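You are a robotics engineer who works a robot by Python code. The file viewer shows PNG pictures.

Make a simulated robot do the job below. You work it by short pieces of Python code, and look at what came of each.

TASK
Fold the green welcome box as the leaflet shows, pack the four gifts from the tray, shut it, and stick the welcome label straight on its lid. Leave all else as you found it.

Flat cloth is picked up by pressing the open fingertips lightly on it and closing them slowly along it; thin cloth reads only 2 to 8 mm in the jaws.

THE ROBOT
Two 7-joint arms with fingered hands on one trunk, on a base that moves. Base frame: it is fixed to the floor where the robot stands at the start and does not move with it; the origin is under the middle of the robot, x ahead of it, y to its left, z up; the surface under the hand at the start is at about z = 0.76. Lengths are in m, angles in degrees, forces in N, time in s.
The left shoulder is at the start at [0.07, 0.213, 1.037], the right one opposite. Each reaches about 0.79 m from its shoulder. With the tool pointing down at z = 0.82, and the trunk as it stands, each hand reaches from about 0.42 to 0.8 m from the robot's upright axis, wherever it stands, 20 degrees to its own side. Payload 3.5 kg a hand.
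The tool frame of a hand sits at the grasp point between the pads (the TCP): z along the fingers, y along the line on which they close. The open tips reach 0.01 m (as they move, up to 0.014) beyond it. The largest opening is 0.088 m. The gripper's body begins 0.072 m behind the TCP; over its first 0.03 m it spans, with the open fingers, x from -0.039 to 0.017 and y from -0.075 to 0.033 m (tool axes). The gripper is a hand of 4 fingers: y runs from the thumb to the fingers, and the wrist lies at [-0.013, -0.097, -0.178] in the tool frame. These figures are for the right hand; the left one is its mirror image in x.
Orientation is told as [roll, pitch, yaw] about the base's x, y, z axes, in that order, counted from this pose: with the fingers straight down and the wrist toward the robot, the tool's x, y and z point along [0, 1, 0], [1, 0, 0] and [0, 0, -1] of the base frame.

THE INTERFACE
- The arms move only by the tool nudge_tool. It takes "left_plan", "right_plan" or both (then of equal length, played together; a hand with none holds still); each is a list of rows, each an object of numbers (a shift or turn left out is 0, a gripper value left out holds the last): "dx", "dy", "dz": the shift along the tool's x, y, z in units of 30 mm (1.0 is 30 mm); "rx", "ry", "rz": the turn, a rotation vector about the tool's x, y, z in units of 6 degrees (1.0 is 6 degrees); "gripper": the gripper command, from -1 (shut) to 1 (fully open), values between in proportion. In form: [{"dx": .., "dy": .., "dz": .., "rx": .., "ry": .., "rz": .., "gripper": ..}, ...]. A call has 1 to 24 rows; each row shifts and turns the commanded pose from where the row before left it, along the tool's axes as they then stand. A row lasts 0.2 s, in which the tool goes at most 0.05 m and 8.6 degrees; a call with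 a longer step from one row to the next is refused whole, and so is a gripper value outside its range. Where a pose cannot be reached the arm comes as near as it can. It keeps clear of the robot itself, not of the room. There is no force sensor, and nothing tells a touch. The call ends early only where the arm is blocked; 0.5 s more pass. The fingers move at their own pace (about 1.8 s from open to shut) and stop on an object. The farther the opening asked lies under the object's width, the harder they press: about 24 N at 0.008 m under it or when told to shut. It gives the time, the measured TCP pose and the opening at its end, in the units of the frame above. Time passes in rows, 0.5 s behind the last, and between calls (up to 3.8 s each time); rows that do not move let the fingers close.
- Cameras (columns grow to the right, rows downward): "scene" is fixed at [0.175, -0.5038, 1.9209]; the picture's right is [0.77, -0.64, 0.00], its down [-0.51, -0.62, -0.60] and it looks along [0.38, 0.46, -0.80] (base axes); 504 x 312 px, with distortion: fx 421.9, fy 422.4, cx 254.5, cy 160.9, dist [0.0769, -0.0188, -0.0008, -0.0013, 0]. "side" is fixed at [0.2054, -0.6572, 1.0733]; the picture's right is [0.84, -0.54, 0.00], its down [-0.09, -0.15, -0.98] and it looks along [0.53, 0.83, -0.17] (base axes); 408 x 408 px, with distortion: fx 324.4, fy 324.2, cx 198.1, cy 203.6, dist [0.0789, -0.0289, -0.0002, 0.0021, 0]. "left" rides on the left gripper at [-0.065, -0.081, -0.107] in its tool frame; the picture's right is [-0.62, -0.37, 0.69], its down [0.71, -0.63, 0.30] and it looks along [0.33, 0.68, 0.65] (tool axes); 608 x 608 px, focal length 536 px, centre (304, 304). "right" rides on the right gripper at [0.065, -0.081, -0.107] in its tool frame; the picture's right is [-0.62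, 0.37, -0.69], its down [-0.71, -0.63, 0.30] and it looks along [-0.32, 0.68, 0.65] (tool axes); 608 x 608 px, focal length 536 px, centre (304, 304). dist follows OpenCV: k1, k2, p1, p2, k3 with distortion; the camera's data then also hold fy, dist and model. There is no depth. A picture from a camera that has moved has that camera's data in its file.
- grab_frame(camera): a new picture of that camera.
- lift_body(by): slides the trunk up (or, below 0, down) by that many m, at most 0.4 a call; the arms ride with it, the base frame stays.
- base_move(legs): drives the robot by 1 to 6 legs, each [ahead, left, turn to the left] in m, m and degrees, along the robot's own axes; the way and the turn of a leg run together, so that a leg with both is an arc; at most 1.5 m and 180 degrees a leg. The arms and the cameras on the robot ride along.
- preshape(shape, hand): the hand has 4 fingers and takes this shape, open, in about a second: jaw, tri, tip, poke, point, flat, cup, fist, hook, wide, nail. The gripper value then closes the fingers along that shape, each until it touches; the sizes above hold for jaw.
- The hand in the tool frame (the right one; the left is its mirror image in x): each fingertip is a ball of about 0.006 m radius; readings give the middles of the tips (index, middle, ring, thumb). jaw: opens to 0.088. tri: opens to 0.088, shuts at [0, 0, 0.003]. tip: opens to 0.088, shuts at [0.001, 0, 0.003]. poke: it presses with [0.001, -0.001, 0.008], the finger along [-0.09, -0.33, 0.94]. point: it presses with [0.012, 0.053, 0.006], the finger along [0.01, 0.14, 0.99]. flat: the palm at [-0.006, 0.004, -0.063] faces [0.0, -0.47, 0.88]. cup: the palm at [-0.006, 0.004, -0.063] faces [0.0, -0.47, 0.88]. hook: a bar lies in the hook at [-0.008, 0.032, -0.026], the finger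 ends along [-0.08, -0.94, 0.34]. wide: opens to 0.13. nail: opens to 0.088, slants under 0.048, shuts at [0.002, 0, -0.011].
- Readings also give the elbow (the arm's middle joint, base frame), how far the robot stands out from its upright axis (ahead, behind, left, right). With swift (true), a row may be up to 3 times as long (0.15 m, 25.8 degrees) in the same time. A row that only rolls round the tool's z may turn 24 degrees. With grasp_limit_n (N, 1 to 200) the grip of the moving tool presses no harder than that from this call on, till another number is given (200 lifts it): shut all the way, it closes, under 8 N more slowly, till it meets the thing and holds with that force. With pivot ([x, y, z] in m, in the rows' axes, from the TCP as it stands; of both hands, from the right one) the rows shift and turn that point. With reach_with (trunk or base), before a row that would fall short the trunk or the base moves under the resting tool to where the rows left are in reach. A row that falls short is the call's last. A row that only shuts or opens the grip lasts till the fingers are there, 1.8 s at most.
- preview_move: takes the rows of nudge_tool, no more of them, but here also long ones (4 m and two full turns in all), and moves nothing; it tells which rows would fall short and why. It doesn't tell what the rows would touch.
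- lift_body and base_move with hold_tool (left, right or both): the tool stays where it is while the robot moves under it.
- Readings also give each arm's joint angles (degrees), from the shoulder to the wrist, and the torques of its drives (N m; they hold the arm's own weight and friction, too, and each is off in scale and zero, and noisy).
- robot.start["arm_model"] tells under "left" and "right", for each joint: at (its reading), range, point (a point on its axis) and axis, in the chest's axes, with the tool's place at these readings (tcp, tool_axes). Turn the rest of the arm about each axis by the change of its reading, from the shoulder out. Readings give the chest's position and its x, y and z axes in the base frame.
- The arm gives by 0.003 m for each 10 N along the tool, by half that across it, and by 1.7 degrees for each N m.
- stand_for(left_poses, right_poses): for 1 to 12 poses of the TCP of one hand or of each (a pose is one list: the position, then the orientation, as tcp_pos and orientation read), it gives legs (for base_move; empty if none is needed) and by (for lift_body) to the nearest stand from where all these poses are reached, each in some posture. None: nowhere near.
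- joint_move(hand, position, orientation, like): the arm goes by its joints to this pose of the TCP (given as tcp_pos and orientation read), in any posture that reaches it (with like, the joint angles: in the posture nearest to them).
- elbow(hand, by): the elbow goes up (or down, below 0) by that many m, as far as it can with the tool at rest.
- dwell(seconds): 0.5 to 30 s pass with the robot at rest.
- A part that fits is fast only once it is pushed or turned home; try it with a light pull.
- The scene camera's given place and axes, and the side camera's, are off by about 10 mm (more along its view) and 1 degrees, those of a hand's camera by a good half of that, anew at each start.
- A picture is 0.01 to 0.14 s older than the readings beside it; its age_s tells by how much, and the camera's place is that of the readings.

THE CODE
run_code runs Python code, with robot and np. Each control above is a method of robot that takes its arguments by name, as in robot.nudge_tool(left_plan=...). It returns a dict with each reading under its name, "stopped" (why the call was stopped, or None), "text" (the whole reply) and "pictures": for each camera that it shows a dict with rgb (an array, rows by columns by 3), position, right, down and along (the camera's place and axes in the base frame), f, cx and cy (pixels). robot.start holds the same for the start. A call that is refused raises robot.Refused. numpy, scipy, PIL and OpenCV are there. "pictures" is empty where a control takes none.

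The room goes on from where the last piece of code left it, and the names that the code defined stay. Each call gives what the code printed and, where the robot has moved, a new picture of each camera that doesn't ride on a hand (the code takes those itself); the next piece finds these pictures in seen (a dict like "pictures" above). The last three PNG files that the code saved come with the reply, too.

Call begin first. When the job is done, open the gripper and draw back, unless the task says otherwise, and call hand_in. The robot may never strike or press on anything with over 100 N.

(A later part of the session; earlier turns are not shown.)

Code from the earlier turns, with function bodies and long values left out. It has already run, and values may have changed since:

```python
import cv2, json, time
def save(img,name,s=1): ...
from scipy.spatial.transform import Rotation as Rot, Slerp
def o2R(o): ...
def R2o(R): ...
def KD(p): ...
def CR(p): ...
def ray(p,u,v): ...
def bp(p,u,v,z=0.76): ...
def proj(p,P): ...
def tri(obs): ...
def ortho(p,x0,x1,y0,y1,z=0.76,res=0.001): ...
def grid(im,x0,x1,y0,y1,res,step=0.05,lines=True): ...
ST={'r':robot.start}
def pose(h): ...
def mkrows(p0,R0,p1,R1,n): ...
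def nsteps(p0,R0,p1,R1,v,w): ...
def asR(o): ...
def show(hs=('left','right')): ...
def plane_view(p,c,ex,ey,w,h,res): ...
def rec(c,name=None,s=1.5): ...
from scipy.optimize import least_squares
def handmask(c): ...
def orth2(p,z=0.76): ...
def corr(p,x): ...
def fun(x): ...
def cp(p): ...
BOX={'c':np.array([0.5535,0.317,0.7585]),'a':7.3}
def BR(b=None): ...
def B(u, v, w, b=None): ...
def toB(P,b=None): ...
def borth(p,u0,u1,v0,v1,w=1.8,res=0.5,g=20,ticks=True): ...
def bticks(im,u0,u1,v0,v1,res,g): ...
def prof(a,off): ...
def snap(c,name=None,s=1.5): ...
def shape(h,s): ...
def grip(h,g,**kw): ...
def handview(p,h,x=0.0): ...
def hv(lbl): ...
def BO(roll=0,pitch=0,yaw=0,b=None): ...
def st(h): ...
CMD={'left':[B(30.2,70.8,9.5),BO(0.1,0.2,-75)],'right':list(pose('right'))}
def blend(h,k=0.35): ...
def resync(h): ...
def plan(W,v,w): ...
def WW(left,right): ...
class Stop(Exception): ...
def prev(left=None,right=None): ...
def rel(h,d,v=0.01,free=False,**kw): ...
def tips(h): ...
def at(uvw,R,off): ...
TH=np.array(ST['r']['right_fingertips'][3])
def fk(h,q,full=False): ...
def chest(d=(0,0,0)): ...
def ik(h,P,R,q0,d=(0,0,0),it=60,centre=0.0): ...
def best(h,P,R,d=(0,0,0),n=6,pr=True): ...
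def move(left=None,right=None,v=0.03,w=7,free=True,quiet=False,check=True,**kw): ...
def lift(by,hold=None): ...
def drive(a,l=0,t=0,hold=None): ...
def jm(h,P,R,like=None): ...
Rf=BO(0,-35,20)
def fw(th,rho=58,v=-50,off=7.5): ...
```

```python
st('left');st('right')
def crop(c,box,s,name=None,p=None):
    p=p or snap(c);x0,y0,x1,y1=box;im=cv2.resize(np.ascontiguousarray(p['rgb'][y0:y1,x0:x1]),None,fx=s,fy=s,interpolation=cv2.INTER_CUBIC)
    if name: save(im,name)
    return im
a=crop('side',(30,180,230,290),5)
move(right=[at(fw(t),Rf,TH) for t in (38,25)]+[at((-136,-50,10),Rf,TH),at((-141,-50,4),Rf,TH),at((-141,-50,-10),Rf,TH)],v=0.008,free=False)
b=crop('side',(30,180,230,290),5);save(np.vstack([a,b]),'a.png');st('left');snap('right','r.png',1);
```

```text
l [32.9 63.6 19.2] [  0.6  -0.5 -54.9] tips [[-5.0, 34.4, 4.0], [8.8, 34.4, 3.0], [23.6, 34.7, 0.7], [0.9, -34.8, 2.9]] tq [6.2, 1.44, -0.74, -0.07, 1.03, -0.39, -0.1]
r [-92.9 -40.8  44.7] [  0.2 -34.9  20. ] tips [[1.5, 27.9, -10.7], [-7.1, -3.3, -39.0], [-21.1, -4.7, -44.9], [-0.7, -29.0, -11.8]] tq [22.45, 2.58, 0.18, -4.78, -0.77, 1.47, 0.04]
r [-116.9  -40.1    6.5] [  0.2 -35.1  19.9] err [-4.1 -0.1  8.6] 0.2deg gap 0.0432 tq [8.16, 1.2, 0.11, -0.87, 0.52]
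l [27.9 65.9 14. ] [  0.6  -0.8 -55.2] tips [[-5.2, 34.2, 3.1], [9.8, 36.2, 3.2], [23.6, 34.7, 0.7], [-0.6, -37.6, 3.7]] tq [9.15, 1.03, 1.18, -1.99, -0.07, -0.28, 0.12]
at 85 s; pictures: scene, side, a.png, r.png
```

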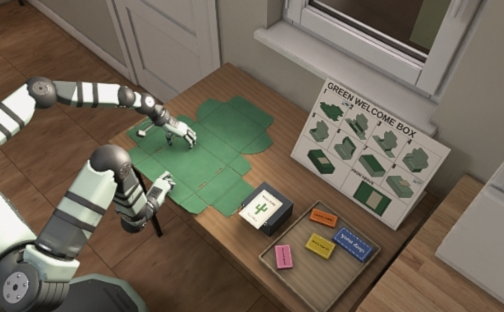

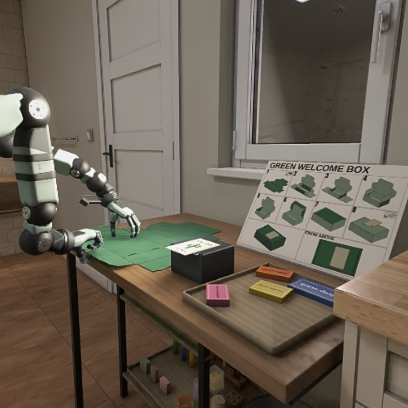

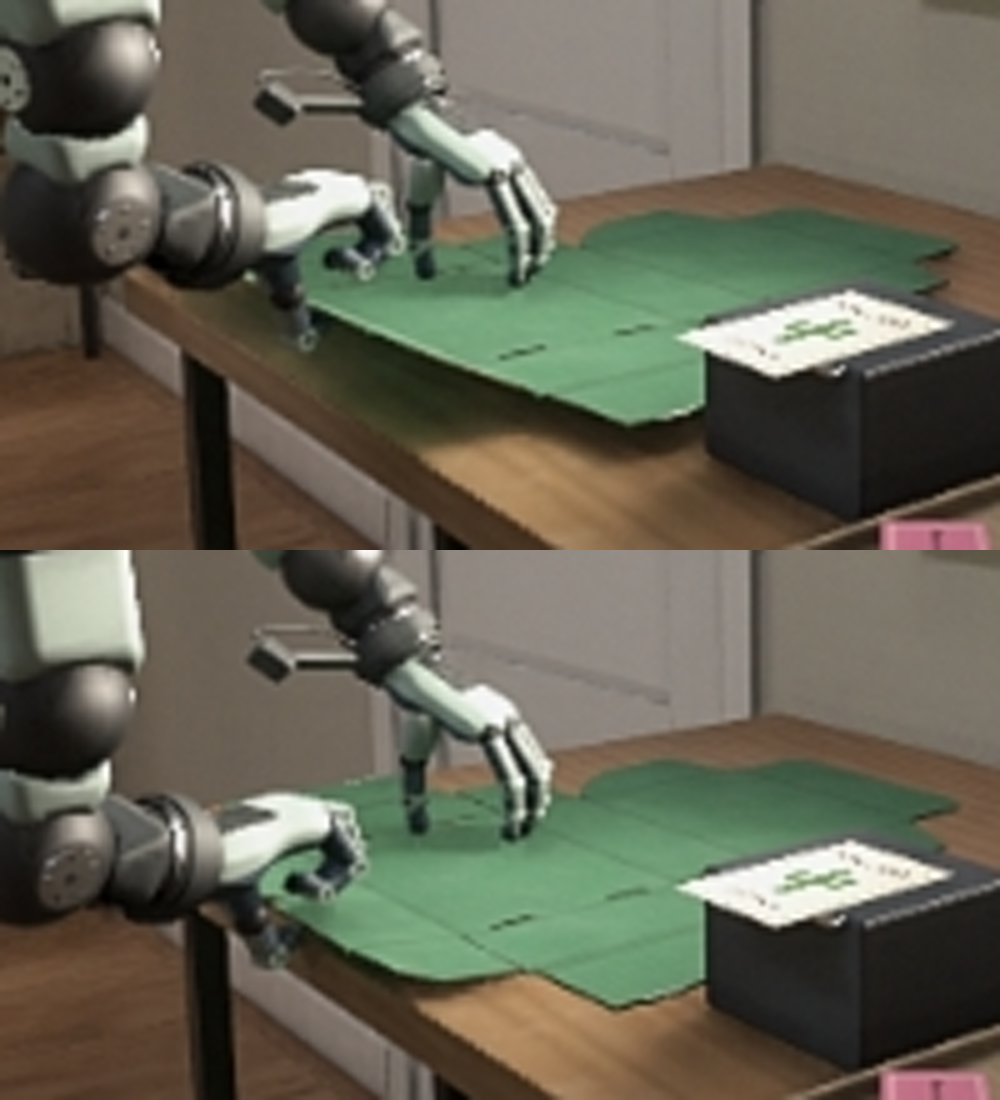

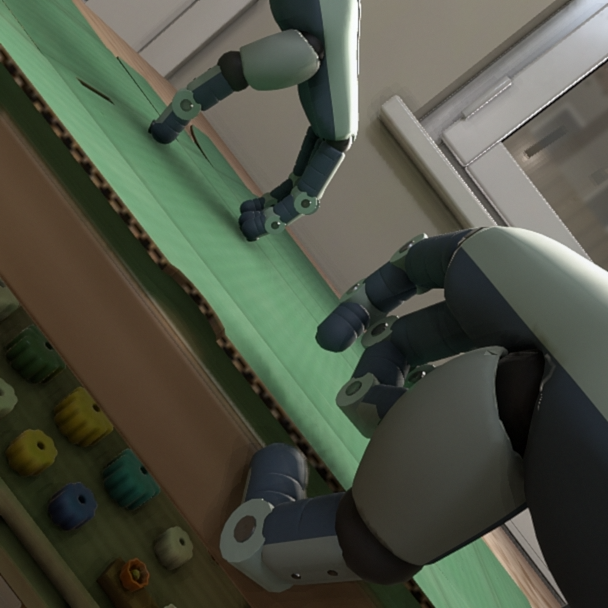

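```python
move(right=[at((-152,-50,0),Rf,TH)],v=0.008,free=False)
move(left=(B(30,65,30),None),v=0.01)
move(left=(B(-42,50,30),BO(0,0,-80)))
move(left=(B(-42,50,4),None),v=0.006,free=False)
print(tips('left'));snap('right','r.png',1);snap('left','l.png',1);
```

```text
r [-124.9  -37.1    8.6] [  0.  -35.1  20. ] err [-1.1  2.8  0.7] 0.1deg gap 0.0447 tq [17.72, 1.96, -0.07, -1.32, -0.58]
l [30.6 64.4 30.3] [  0.   -0.1 -55. ] err [ 0.6 -0.6  0.3] 0.1deg gap 0.0551 tq [11.83, 1.34, 2.64, -3.79, -0.96]
l [-40.3  50.3  32.5] [  0.3  -0.3 -79.9] err [1.7 0.3 2.5] 0.4deg gap 0.0552 tq [10.96, 1.29, 3.29, -3.53, -0.95]
l [-41.6  49.2  13.1] [  0.4  -0.2 -79.9] err [ 0.4 -0.8  9.1] 0.3deg gap 0.0572 tq [5.28, 0.84, -1.69, -0.93, 1.06]
[[-40.7  14.6  10.1]
 [-26.8  17.9   9.8]
 [-12.3  19.2  12.7]
 [-47.8  85.3  10.2]]
at 90 s; pictures: scene, side, r.png, l.png
```

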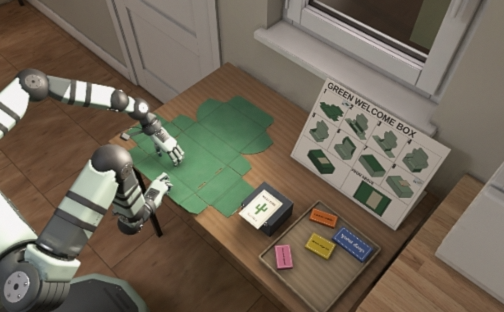

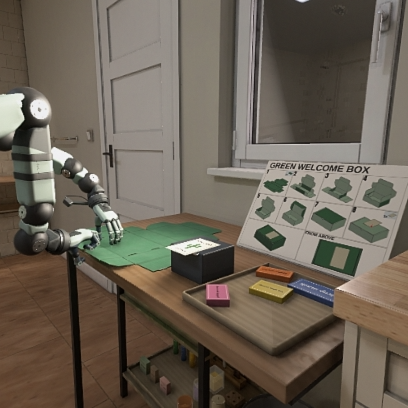

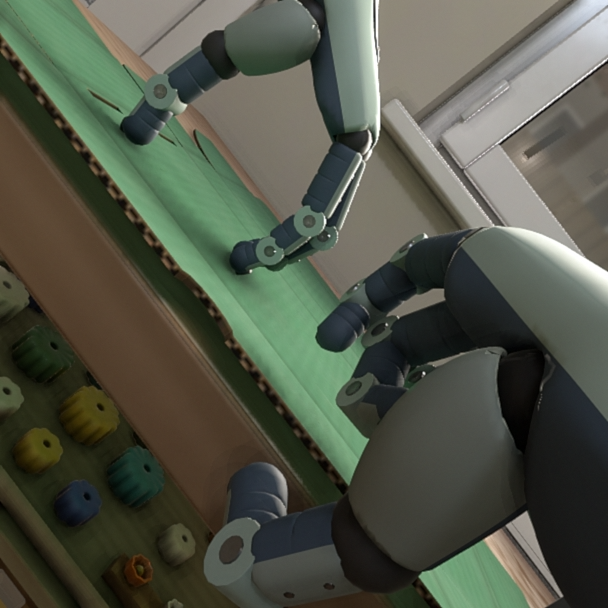

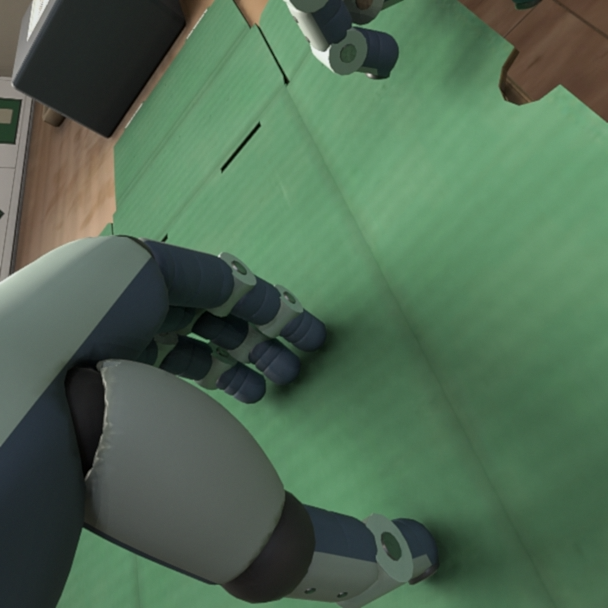

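```python
move(right=[at((-143,-52,1),Rf,TH),at((-138,-52,12),Rf,TH)]+[at(fw(t,v=-52),Rf,TH) for t in (25,38,50)],v=0.006,free=False)
st('left');a=crop('side',(30,180,230,290),4)
move(right=[at(fw(t,v=-52),Rf,TH) for t in (60,70,80,90)],v=0.006,free=False)
st('left');b=crop('side',(30,180,230,290),4);save(np.vstack([a,b]),'a.png');snap('left','l.png',1);
```

```text
r [-92.8 -41.6  46. ] [  0.  -35.1  19.8] err [-3.5  0.3 -2.5] 0.2deg gap 0.0439 tq [22.01, 2.75, 0.07, -3.57, -0.52]
l [-39.7  49.3  13.9] [  0.6  -0.5 -79.3] tips [[-5.2, 34.2, 3.1], [8.7, 35.9, 4.4], [23.6, 34.7, 0.7], [0.2, -34.8, 2.4]] tq [4.66, 0.35, -1.02, 1.68, 0.95, -0.14, -0.17]
r [-56.5 -40.5  67.1] [  0.1 -35.1  19.8] err [-2.7  1.4  0.2] 0.2deg gap 0.0446 tq [21.04, 3.21, -0.27, -3.98, -0.02]
l [-39.7  46.5  14.2] [  0.6  -0.5 -79.7] tips [[-5.3, 34.3, 3.2], [9.3, 35.7, 2.4], [23.6, 34.7, 0.7], [0.8, -35.6, 3.1]] tq [4.99, 1.2, -1.54, 0.49, 1.2, 0.0, -0.11]
at 95 s; pictures: scene, side, a.png, l.png
```

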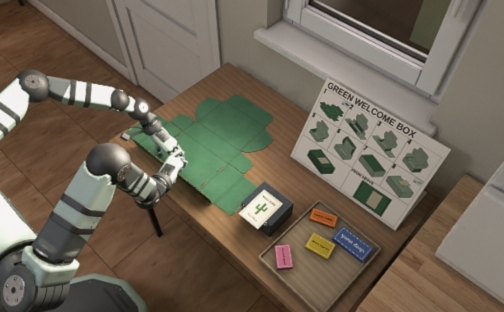

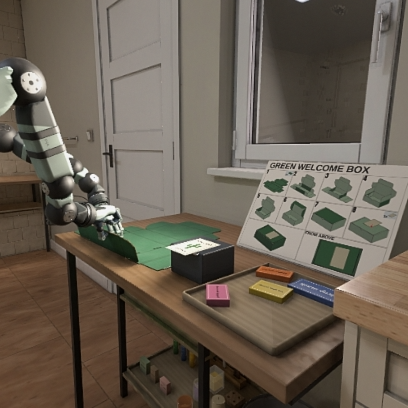

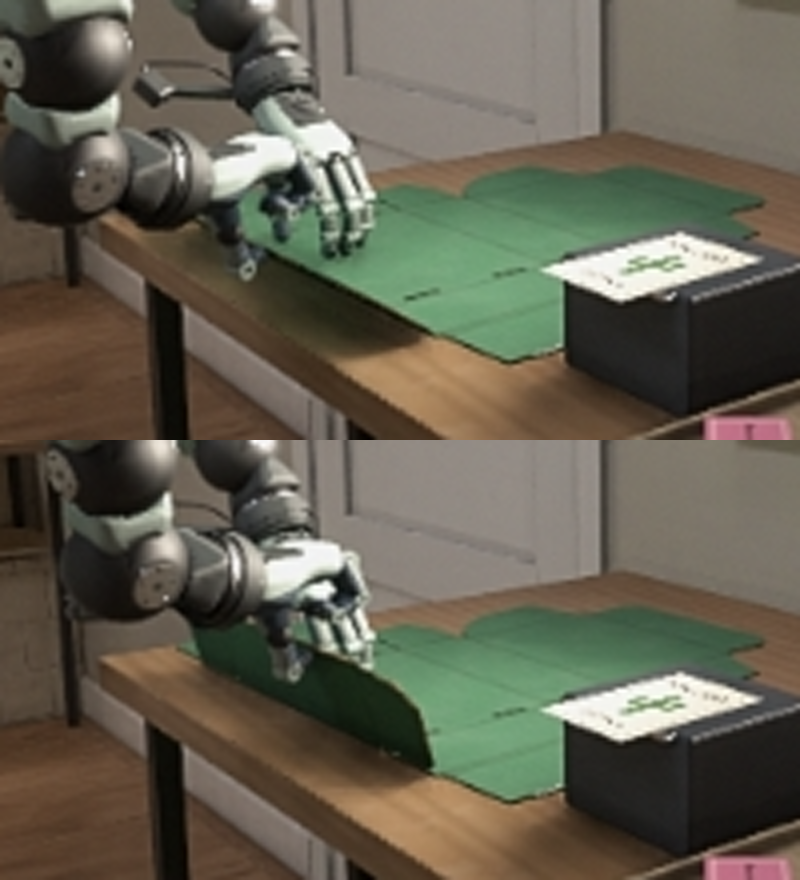

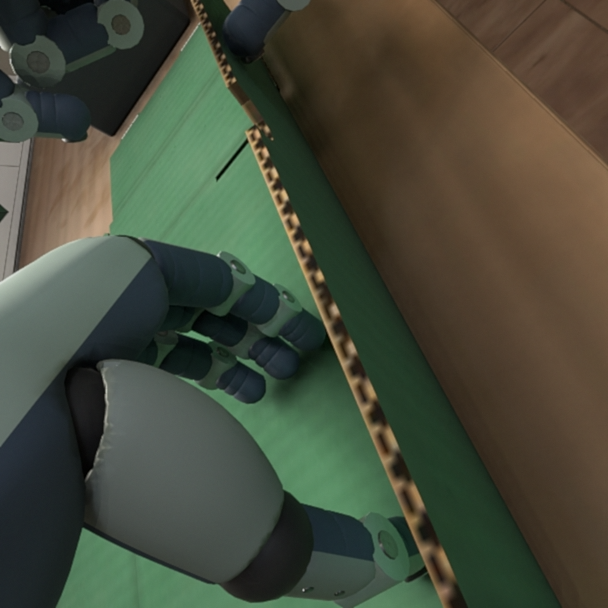

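```python
def mir(P): return [(u,-v) for u,v in P]
PAN={} # name:(parent,point,axis,polygon)
PAN['base']=(None,None,None,[(-74.5,-115.5),(74.5,-115.5),(74.5,115.5),(-74.5,115.5)])
PAN['F']=('base',(-74.5,0),(0,1),[(-74.5,-112),(-143,-112),(-143,112),(-74.5,112)])
PAN['K']=('base',(74.5,0),(0,-1),[(74.5,-112),(144,-112),(144,112),(74.5,112)])
PAN['lid']=('K',(144,0),(0,-1),[(144,-104.5),(288.5,-104.5),(288.5,104.5),(144,104.5)])
PAN['T']=('lid',(288.5,0),(0,-1),[(288.5,-100),(332,-100),(346,-94),(351.5,-80),(351.5,80),(346,94),(332,100),(288.5,100)])
for s_,n in ((1,'L'),(-1,'R')):
    m=(lambda P:P) if s_>0 else mir
    PAN['eF'+n]=('F',(0,112*s_),(s_,0),m([(-77.5,112),(-77.5,180),(-80,182),(-126,182),(-138,158),(-141,112)]))
    PAN['eK'+n]=('K',(0,112*s_),(s_,0),m([(78,112),(78,180),(80,182),(126,182),(138,158),(141,112)]))
    PAN['S'+n]=('base',(0,115.5*s_),(s_,0),m([(-76,115.5),(-76,184.5),(76,184.5),(76,115.5)]))
    PAN['s'+n]=('S'+n,(0,184.5*s_),(s_,0),m([(-72,184.5),(-72,191.3),(72,191.3),(72,184.5)]))
    PAN['I'+n]=('s'+n,(0,191.3*s_),(s_,0),m([(-71.5,191.3),(-69,258.3),(-52,258.3),(-51,261),(-28,261),(-27,258.3),(27,258.3),(28,261),(51,261),(52,258.3),(69,258.3),(71.5,191.3)]))
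    PAN['D'+n]=('lid',(0,104.5*s_),(s_,0),m([(146.5,104.5),(149,118),(160,133),(182,150),(207,164.5),(261,164.5),(281,104.5)]))
ANG={k:0. for k in PAN}
def PT(n,A):
    par,p,ax,_=PAN[n]
    if par is None: return np.eye(3),np.array([0,0,1.0])
    R,t=PT(par,A);Ri=Rot.from_rotvec(np.radians(A[n])*np.array([*ax,0.])).as_matrix();p=np.array([*p,0.])
    return R@Ri,t+R@(p-Ri@p)
def PP(n,u,v,h=0,A=None):
    R,t=PT(n,A or ANG);return R@np.array([u,v,h])+t
def BW(P,b=None):
    b=b or BOX;return b['c']+(np.atleast_2d(P)/1000)@BR(b).T
def wire(p,s=1.5,A=None,names=None,box=None,b=None):
    A=A or ANG;x0,y0,x1,y1=box or (0,0,p['rgb'].shape[1],p['rgb'].shape[0])
    im=cv2.resize(np.ascontiguousarray(p['rgb'][y0:y1,x0:x1]),None,fx=s,fy=s,interpolation=cv2.INTER_CUBIC)
    for n in (PAN if names is None else names):
        V=np.array([PP(n,u,v,0,A) for u,v in PAN[n][3]])
        for a,c in zip(V,np.roll(V,-1,0)):
            P=BW(a+np.linspace(0,1,max(2,int(np.linalg.norm(c-a)/3)))[:,None]*(c-a),b);Pc=(P-p['position'])@CR(p).T
            ok=(Pc[:,2]>0.02)&(np.hypot(Pc[:,0],Pc[:,1])<1.1*Pc[:,2])
            if ok.any():
                for uv in (proj(p,P[ok])-[x0-.5,y0-.5])*s: cv2.circle(im,(int(uv[0]),int(uv[1])),1,(255,40,40),-1)
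    return im
def angle_from(p,n,px,uv0,uv1,s=1.5,rng_=(-20,200),A=None):
    # angle of panel n for which its edge uv0-uv1 passes nearest the ray through pixel px
    o,d=ray(p,px[0]/s,px[1]/s);A=dict(A or ANG);out=[]
    for a in np.arange(*rng_,0.5):
        A[n]=a;P=BW(np.linspace(PP(n,*uv0,0,A),PP(n,*uv1,0,A),80))-o
        out.append((np.linalg.norm(P-(P@d)[:,None]*d,axis=1).min(),a))
    out=np.array(out);k=[i for i in range(1,len(out)-1) if out[i,0]<=out[i-1,0] and out[i,0]<out[i+1,0] and out[i,0]<0.003]
    return [(out[i,1],round(out[i,0]*1000,1)) for i in k]
pl90=snap('left');ANG['F']=88;a=wire(pl90,1.2)
move(right=[at(fw(t,v=-52),Rf,TH) for t in (75,60,45,32)],v=0.008,free=False)
pl=snap('left');ANG['F']=60;b=wire(pl,1.2);save(np.hstack([a,b]),'a.png');crop('side',(30,180,230,290),4,'b.png');
```

```text
r [-99.  -41.5  31.8] [  0.  -35.2  19.9] err [ 0.5  0.5 -1.4] 0.2deg gap 0.0442 tq [18.3, 2.13, 0.21, -1.71, -0.48]
at 97 s; pictures: scene, side, a.png, b.png
```

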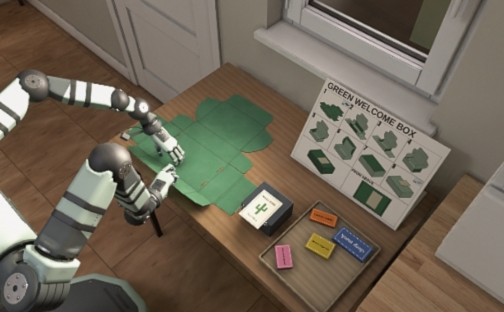

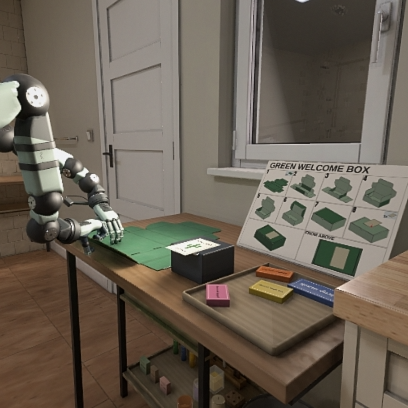

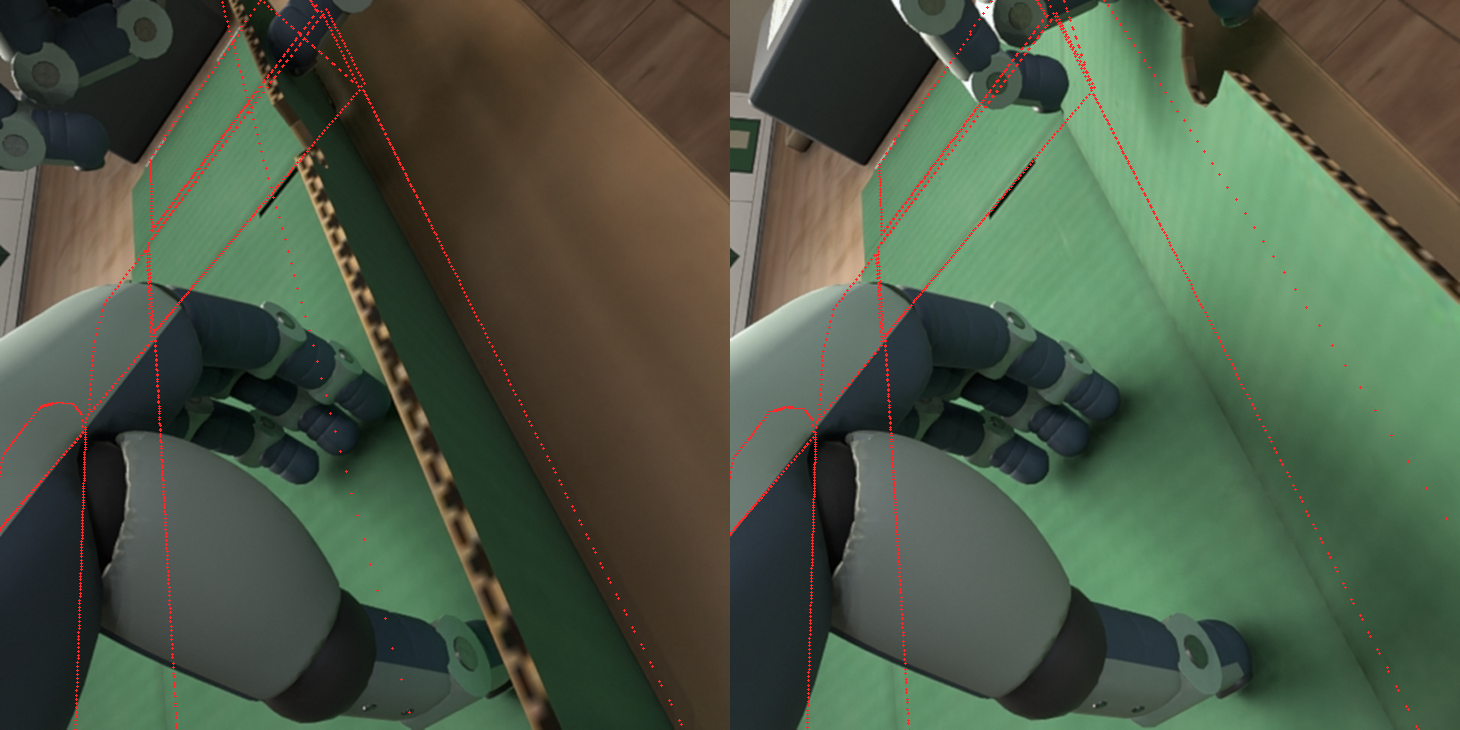

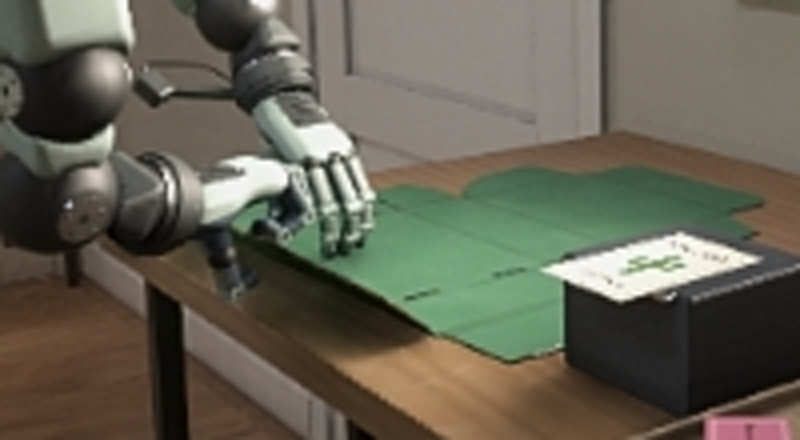

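```python
def fit(obs,free=(),posefree=True,setit=True,z=False):
    # obs: (pic,scale,(px,py),panel,(u,v[,h])[, (u2,v2[,h])])
    def unpack(x):
        b={'c':BOX['c']+(np.array([x[0],x[1],0])/1000 if posefree else 0),'a':BOX['a']+(x[2] if posefree else 0)}
        A=dict(ANG)
        for n,a in zip(free,x[3:]): A[n]=a
        return b,A
    def f(x):
        b,A=unpack(x);r=[]
        for o in obs:
            p,s,px,n=o[:4];px=(np.array(px)+.5)/s-.5
            q=[proj(p,BW(PP(n,*(tuple(e)+(0,))[:3],A),b))[0] for e in o[4:]]
            if len(q)==1: r+=list(q[0]-px)
            else:
                oo,d=ray(p,*px);E=[BW(PP(n,*(tuple(e)+(0,))[:3],A),b)[0]-oo for e in o[4:]];nn=np.cross(*E);r.append(p['f']*(nn@d)/np.linalg.norm(nn))
        return np.r_[r,x[:3]*0.01,(x[3:]-[ANG[n] for n in free])*0.002]
    s=least_squares(f,np.r_[0,0,0,[ANG[n] for n in free]].astype(float));b,A=unpack(s.x)
    print('shift(box frame)',toB(b['c']).round(1),'a %.1f'%b['a'],{n:round(A[n],1) for n in free},'res',s.fun[:len(s.fun)-len(s.x)].round(1))
    if setit: BOX.update(b);ANG.update(A)
BOX0=dict(BOX)
ANG['F']=40
fit([(pl,1.2,(333,110),'base',(-74.5,-100,1),(-74.5,100,1)),(pl,1.2,(640,680),'base',(-74.5,-100,1),(-74.5,100,1)),
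     (pl,1.2,(305,160),'base',(-54,-109,1)),(pl,1.2,(260,216),'base',(-24,-109,1)),(pl,1.2,(133,190),'IR',(69,-258.3,1)),
     (pl,1.2,(600,170),'F',(-143,-100),(-143,100)),(pl,1.2,(720,285),'F',(-143,-100),(-143,100))],free=['F'])
print(angle_from(pl90,'F',(420,430),(-143,-112),(-143,112),1.2))
save(np.hstack([wire(pl,1.2),wire(snap('right'),1.2)]),'a.png');print(tips('right'))
```

```text
shift(box frame) [ 7.9 -0.6  0. ] a 10.0 {'F': np.float64(41.6)} res [ 0.   0.2 -0.   0.4  0.3 -0.1 -1.6 -0.5  1.4 -1.2]
[(np.float64(75.0), np.float64(0.4))]
[[ -93.3  -29.4   56.6]
 [-130.7  -49.9   61.8]
 [-130.9  -64.7   65.8]
 [-137.3  -45.    25.2]]
at 97 s; pictures: a.png
```

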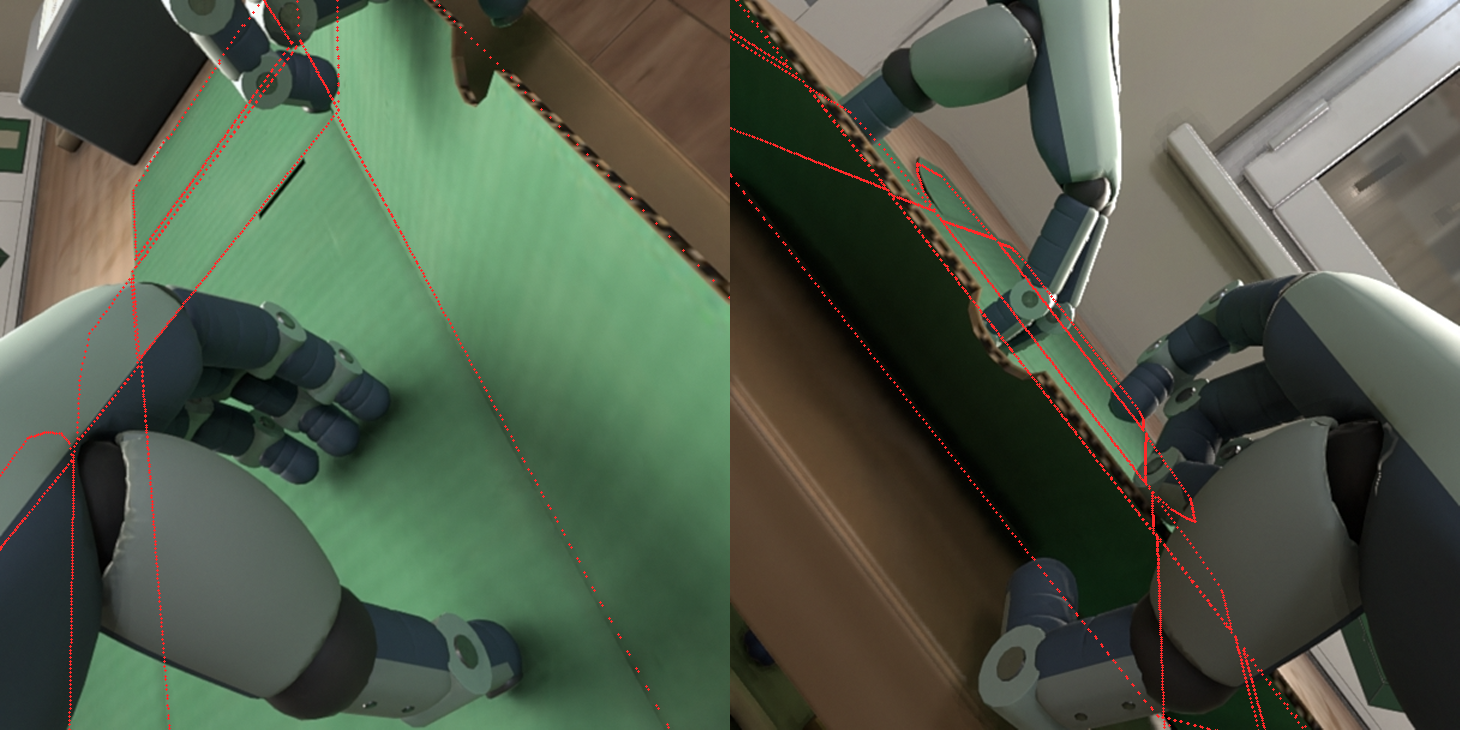

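```python
rel('left',[0,0,26],free=True)
move(left=(B(10,50,30),BO(0,0,-80)))
move(left=(B(10,50,1),None),v=0.006,free=False)
def Rp(t): return BO(0,np.interp(t,[60,125],[-35,-18]),20)
move(right=[at(fw(t,v=-48,off=9),Rp(t),TH) for t in (40,55,70,85,100,112,125)],v=0.006,free=False)
st('left');pl=snap('left');ANG['F']=120;a=wire(pl,1.2);crop('side',(30,180,230,290),4,'b.png')
save(np.hstack([a,wire(snap('right'),1.2)]),'a.png');
```

```text
l [-46.7  52.3  28.5] [ -0.1  -0.1 -82.5] err [ 0.7 -0.6 -1.5] 0.3deg gap 0.0572 tq [11.03, 1.45, 3.19, -2.84, -0.98]
l [11.  48.3 26.8] [ -0.3  -0.1 -80.2] err [ 1.  -1.7 -3.2] 0.4deg gap 0.0572 tq [12.27, 2.31, 2.1, -3.68, -0.98]
l [11.8 47.  13.3] [  0.4  -0.2 -80.2] err [ 1.8 -3.  12.3] 0.6deg gap 0.0559 tq [4.41, 2.47, -1.72, 0.05, 1.05]
r [-22.  -38.   52.4] [  0.  -17.9  19.7] err [-2.5 -0.4 -0.1] 0.4deg gap 0.0437 tq [21.58, 2.08, 0.34, -5.0, -0.43]
l [10.6 49.4 15.1] [  0.7  -0.3 -79.9] tips [[-4.9, 35.4, 3.9], [8.9, 35.1, 3.1], [23.6, 34.7, 0.7], [-0.4, -35.3, 2.4]] tq [4.25, 1.17, -1.5, 0.83, 0.88, 0.24, -0.3]
at 106 s; pictures: scene, side, b.png, a.png
```

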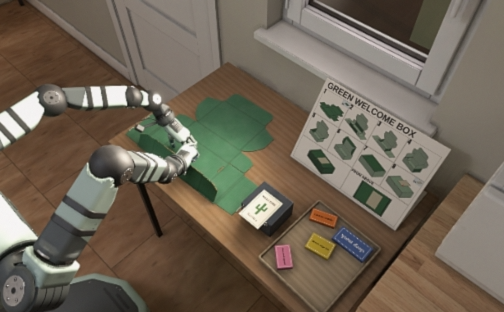

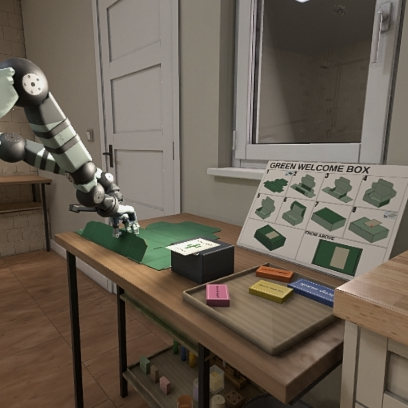

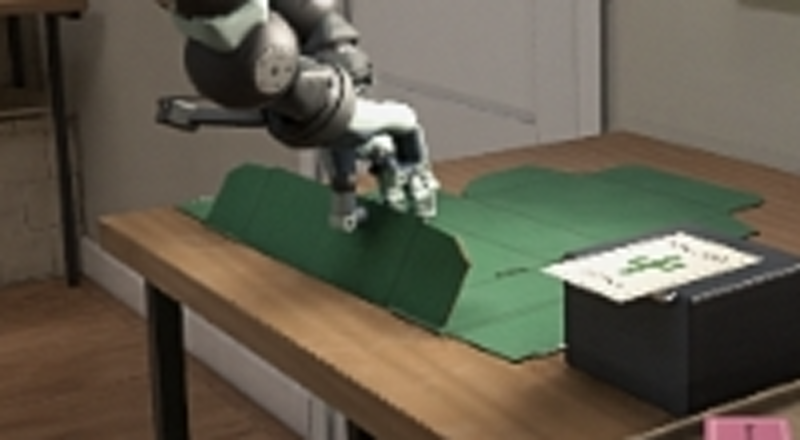

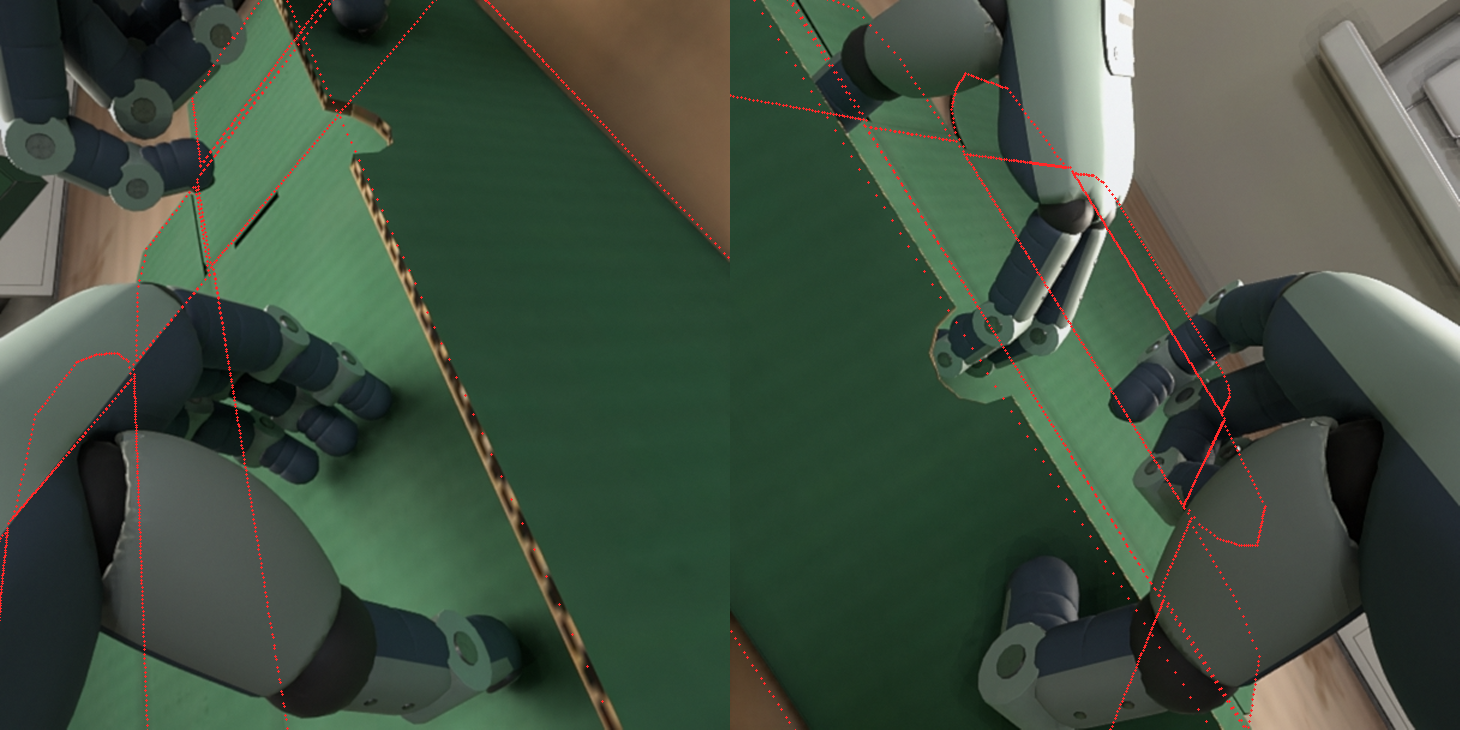

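```python
move(right=[at(fw(t,v=-48,off=9,rho=r_),Rp(110),TH) for t,r_ in ((110,59),(95,62),(80,64),(70,68))]+[at((-115,-48,95),Rp(110),TH)],v=0.008,free=False)
pl=snap('left');ANG['F']=85;a=wire(pl,1.2)
save(np.hstack([a,wire(snap('right'),1.2)]),'a.png');
```

```text
r [-88.2 -37.   95.1] [ -0.1 -22.   19.9] err [-2.3  0.6 -0.8] 0.2deg gap 0.0442 tq [17.5, 2.51, 0.84, -3.25, -0.58]
at 109 s; pictures: scene, side, a.png
```

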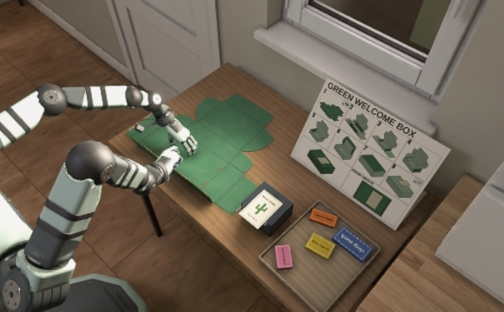

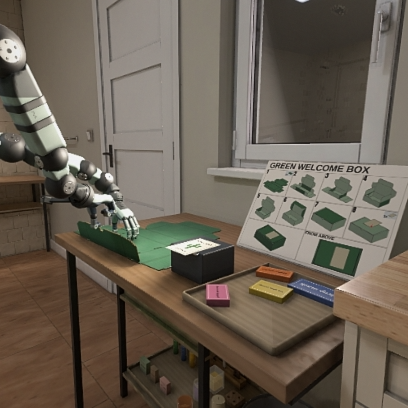

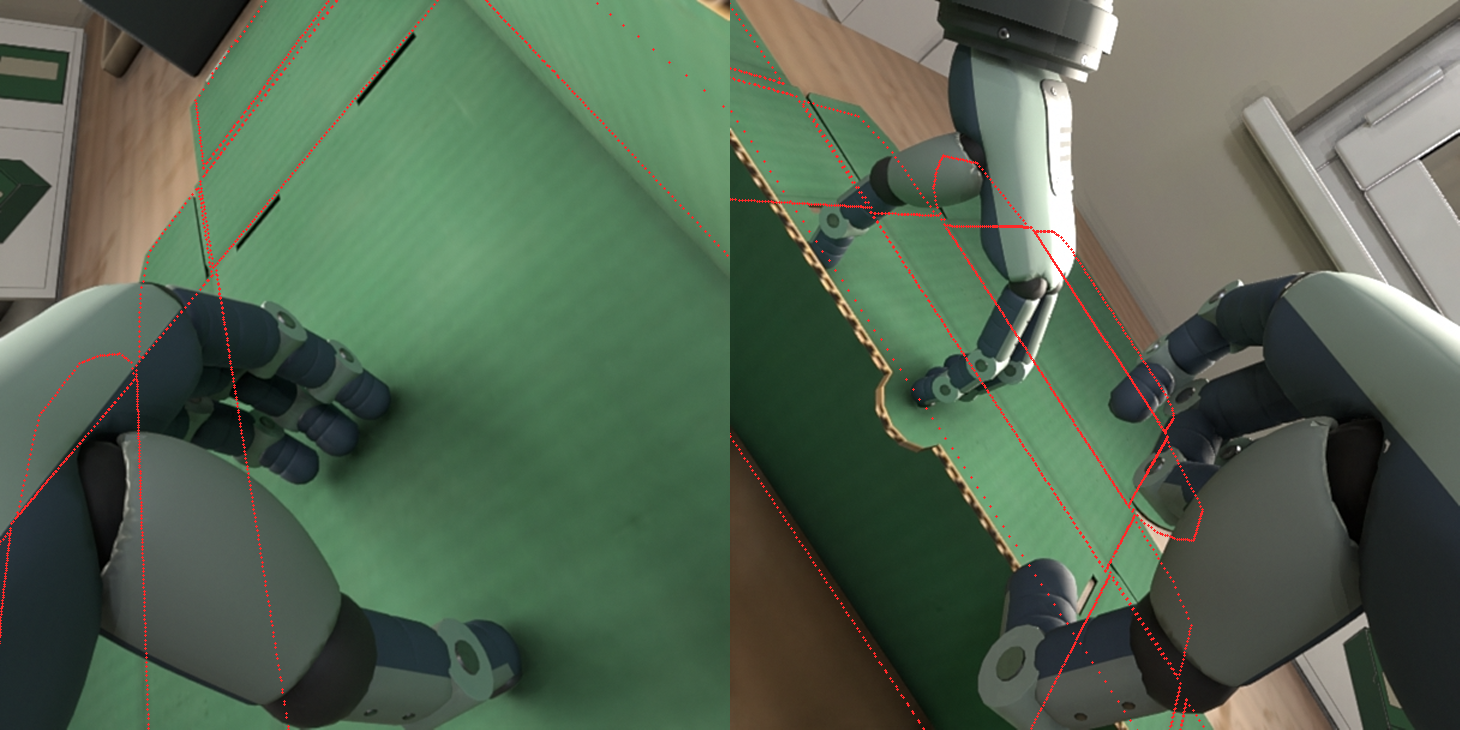

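```python
move(right=[at(fw(72,v=-48,off=9,rho=66),Rp(100),TH)]+[at(fw(t,v=-48,off=9),Rp(t),TH) for t in (80,95,110,122,130,136)],v=0.007,free=False)
p1=snap('left');ANG['F']=132;a=wire(p1,1.0,names=['F','base'])
move(right=[at(fw(t,v=-48,off=9,rho=r_),Rp(110),TH) for t,r_ in ((120,59),(105,61),(90,64),(80,68))]+[at((-105,-48,95),Rp(110),TH)],v=0.008,free=False)
pr=snap('right');ANG['F']=90
save(np.hstack([a,wire(pr,1.0,names=['F','base'])]),'a.png');
```

```text
r [-15.8 -36.6  47. ] [ -0.1 -17.9  19.9] err [-5.8  1.   0.5] 0.2deg gap 0.0438 tq [22.64, 2.48, -0.19, -5.08, 0.39]
r [-76.2 -35.4  94.1] [ -0.1 -22.   19.8] err [-0.3  2.2 -1.8] 0.3deg gap 0.0442 tq [17.59, 2.85, 1.02, -3.75, -0.49]
at 116 s; pictures: scene, side, a.png
```

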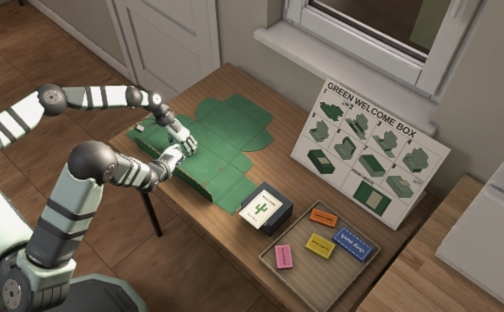

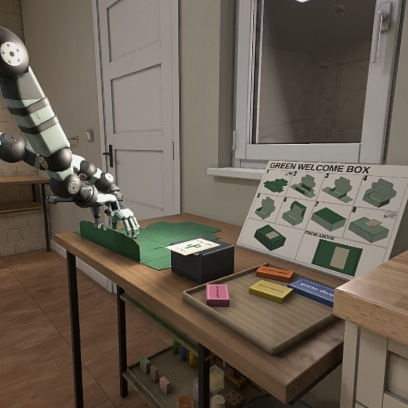

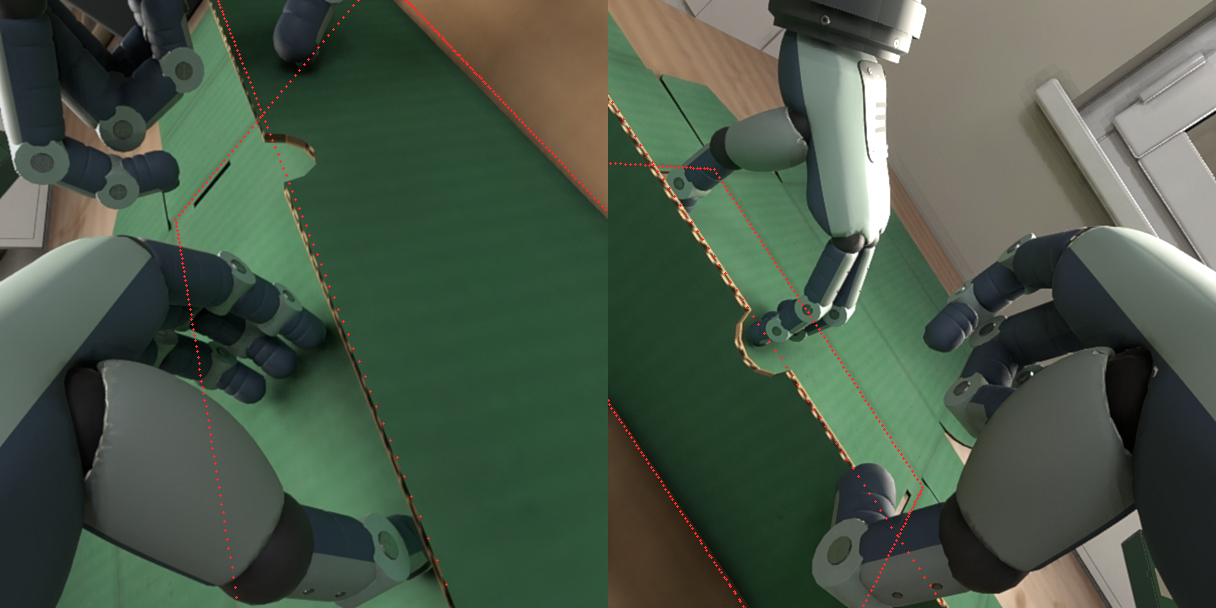

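```python
move(right=(B(-60,-130,170),BO(0,5,35)))
rel('left',[0,0,8.5])
def slide(h,newbox,v=0.006):
    Rz=BR(newbox)@BR().T;P=newbox['c']+Rz@(CMD[h][0]-BOX['c'])
    move(**{h:(P,Rz@CMD[h][1])},v=v,w=2,free=False);BOX.update(newbox)
slide('left',{'c':B(-45,25,0,BOX0),'a':7.3})
pl=snap('left');pr=snap('right')
save(np.hstack([wire(pl,1.2),wire(pr,1.2)]),'a.png');
```

```text
r [ -62.5 -128.7  169.7] [-0.   4.7 34.8] err [-2.5  1.3 -0.3] 0.4deg gap 0.0442 tq [19.39, 1.08, 0.56, -5.32, -0.54]
l [11.6 49.6 14.4] [  0.2  -0.4 -80.3] err [ 1.6 -0.4  4.9] 0.5deg gap 0.0546 tq [9.87, 2.7, 0.79, -2.49, -0.12]
l [-37.6  76.4  13. ] [  0.5  -0.5 -82.7] err [ 1.7 -1.2  3.5] 0.8deg gap 0.0553 tq [8.87, 1.56, 0.89, -2.1, 0.19]
at 121 s; pictures: scene, side, a.png
```

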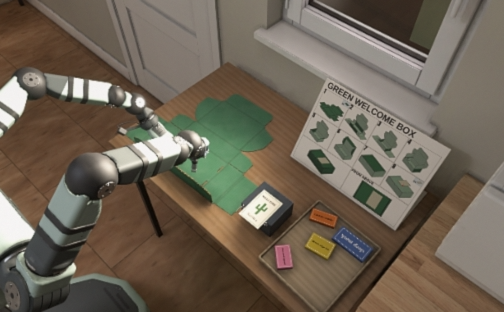

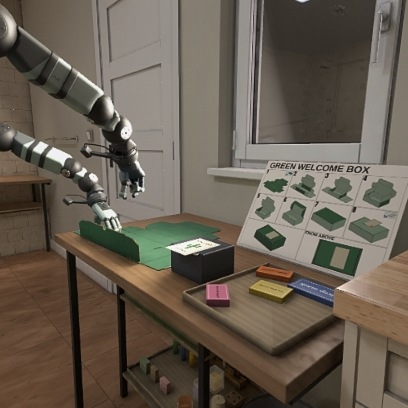

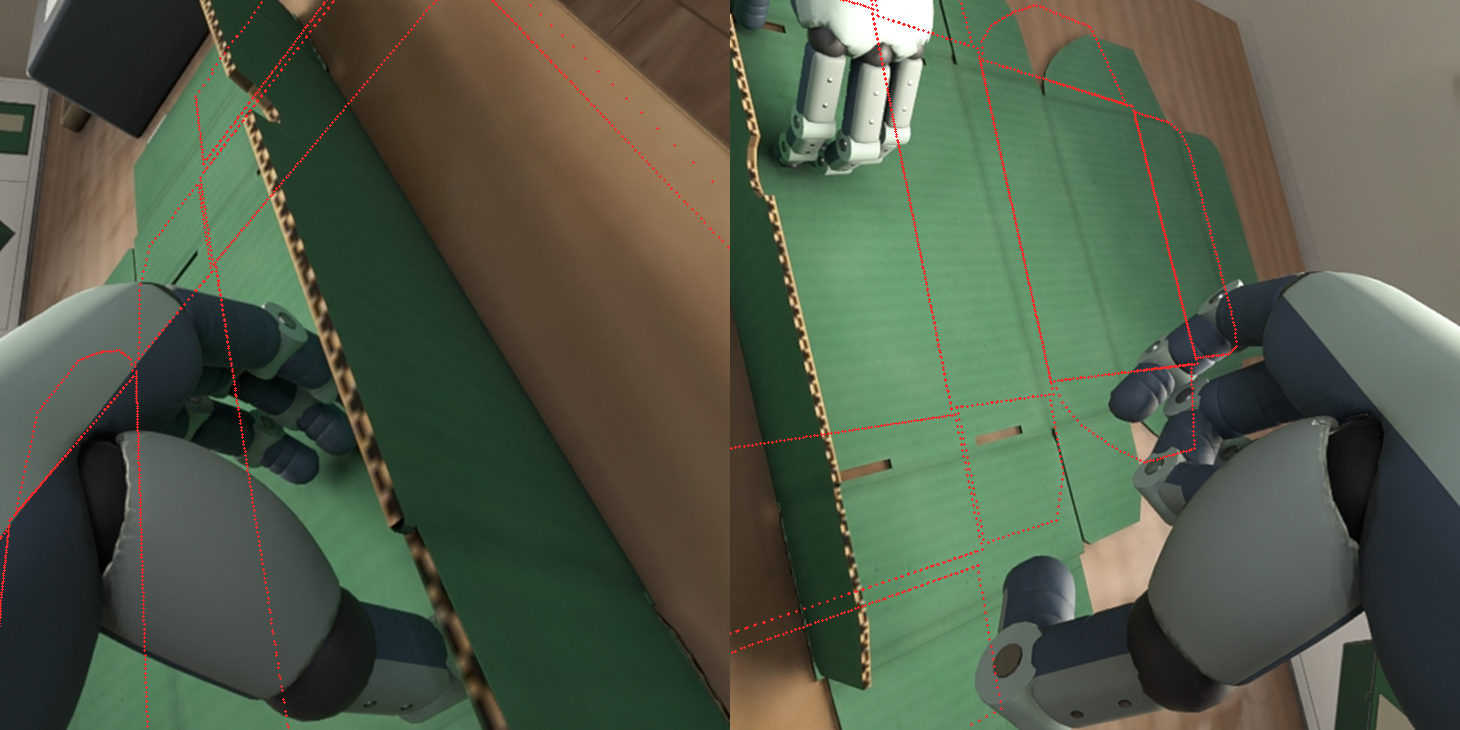

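```python
BOX.update({'c':B(9,-0.6,0,BOX0),'a':10.0})
rel('left',[15,-5,20],free=True)
move(left=(B(20,170,170),BO(0,5,-55)))
pr=snap('right');pl=snap('left')
save(np.hstack([wire(pl,1.2),wire(pr,1.2)]),'a.png');
```

```text
l [-25.8  72.2  30. ] [  0.1  -0.1 -82.7] err [-0.4 -0.4  0.5] 0.2deg gap 0.0562 tq [11.82, 1.9, 2.84, -3.17, -0.97]
l [ 21.4 170.2 170.6] [  0.1   5.4 -55.1] err [1.4 0.2 0.6] 0.4deg gap 0.0562 tq [10.97, 0.64, 2.29, -4.15, -0.97]
at 125 s; pictures: scene, side, a.png
```

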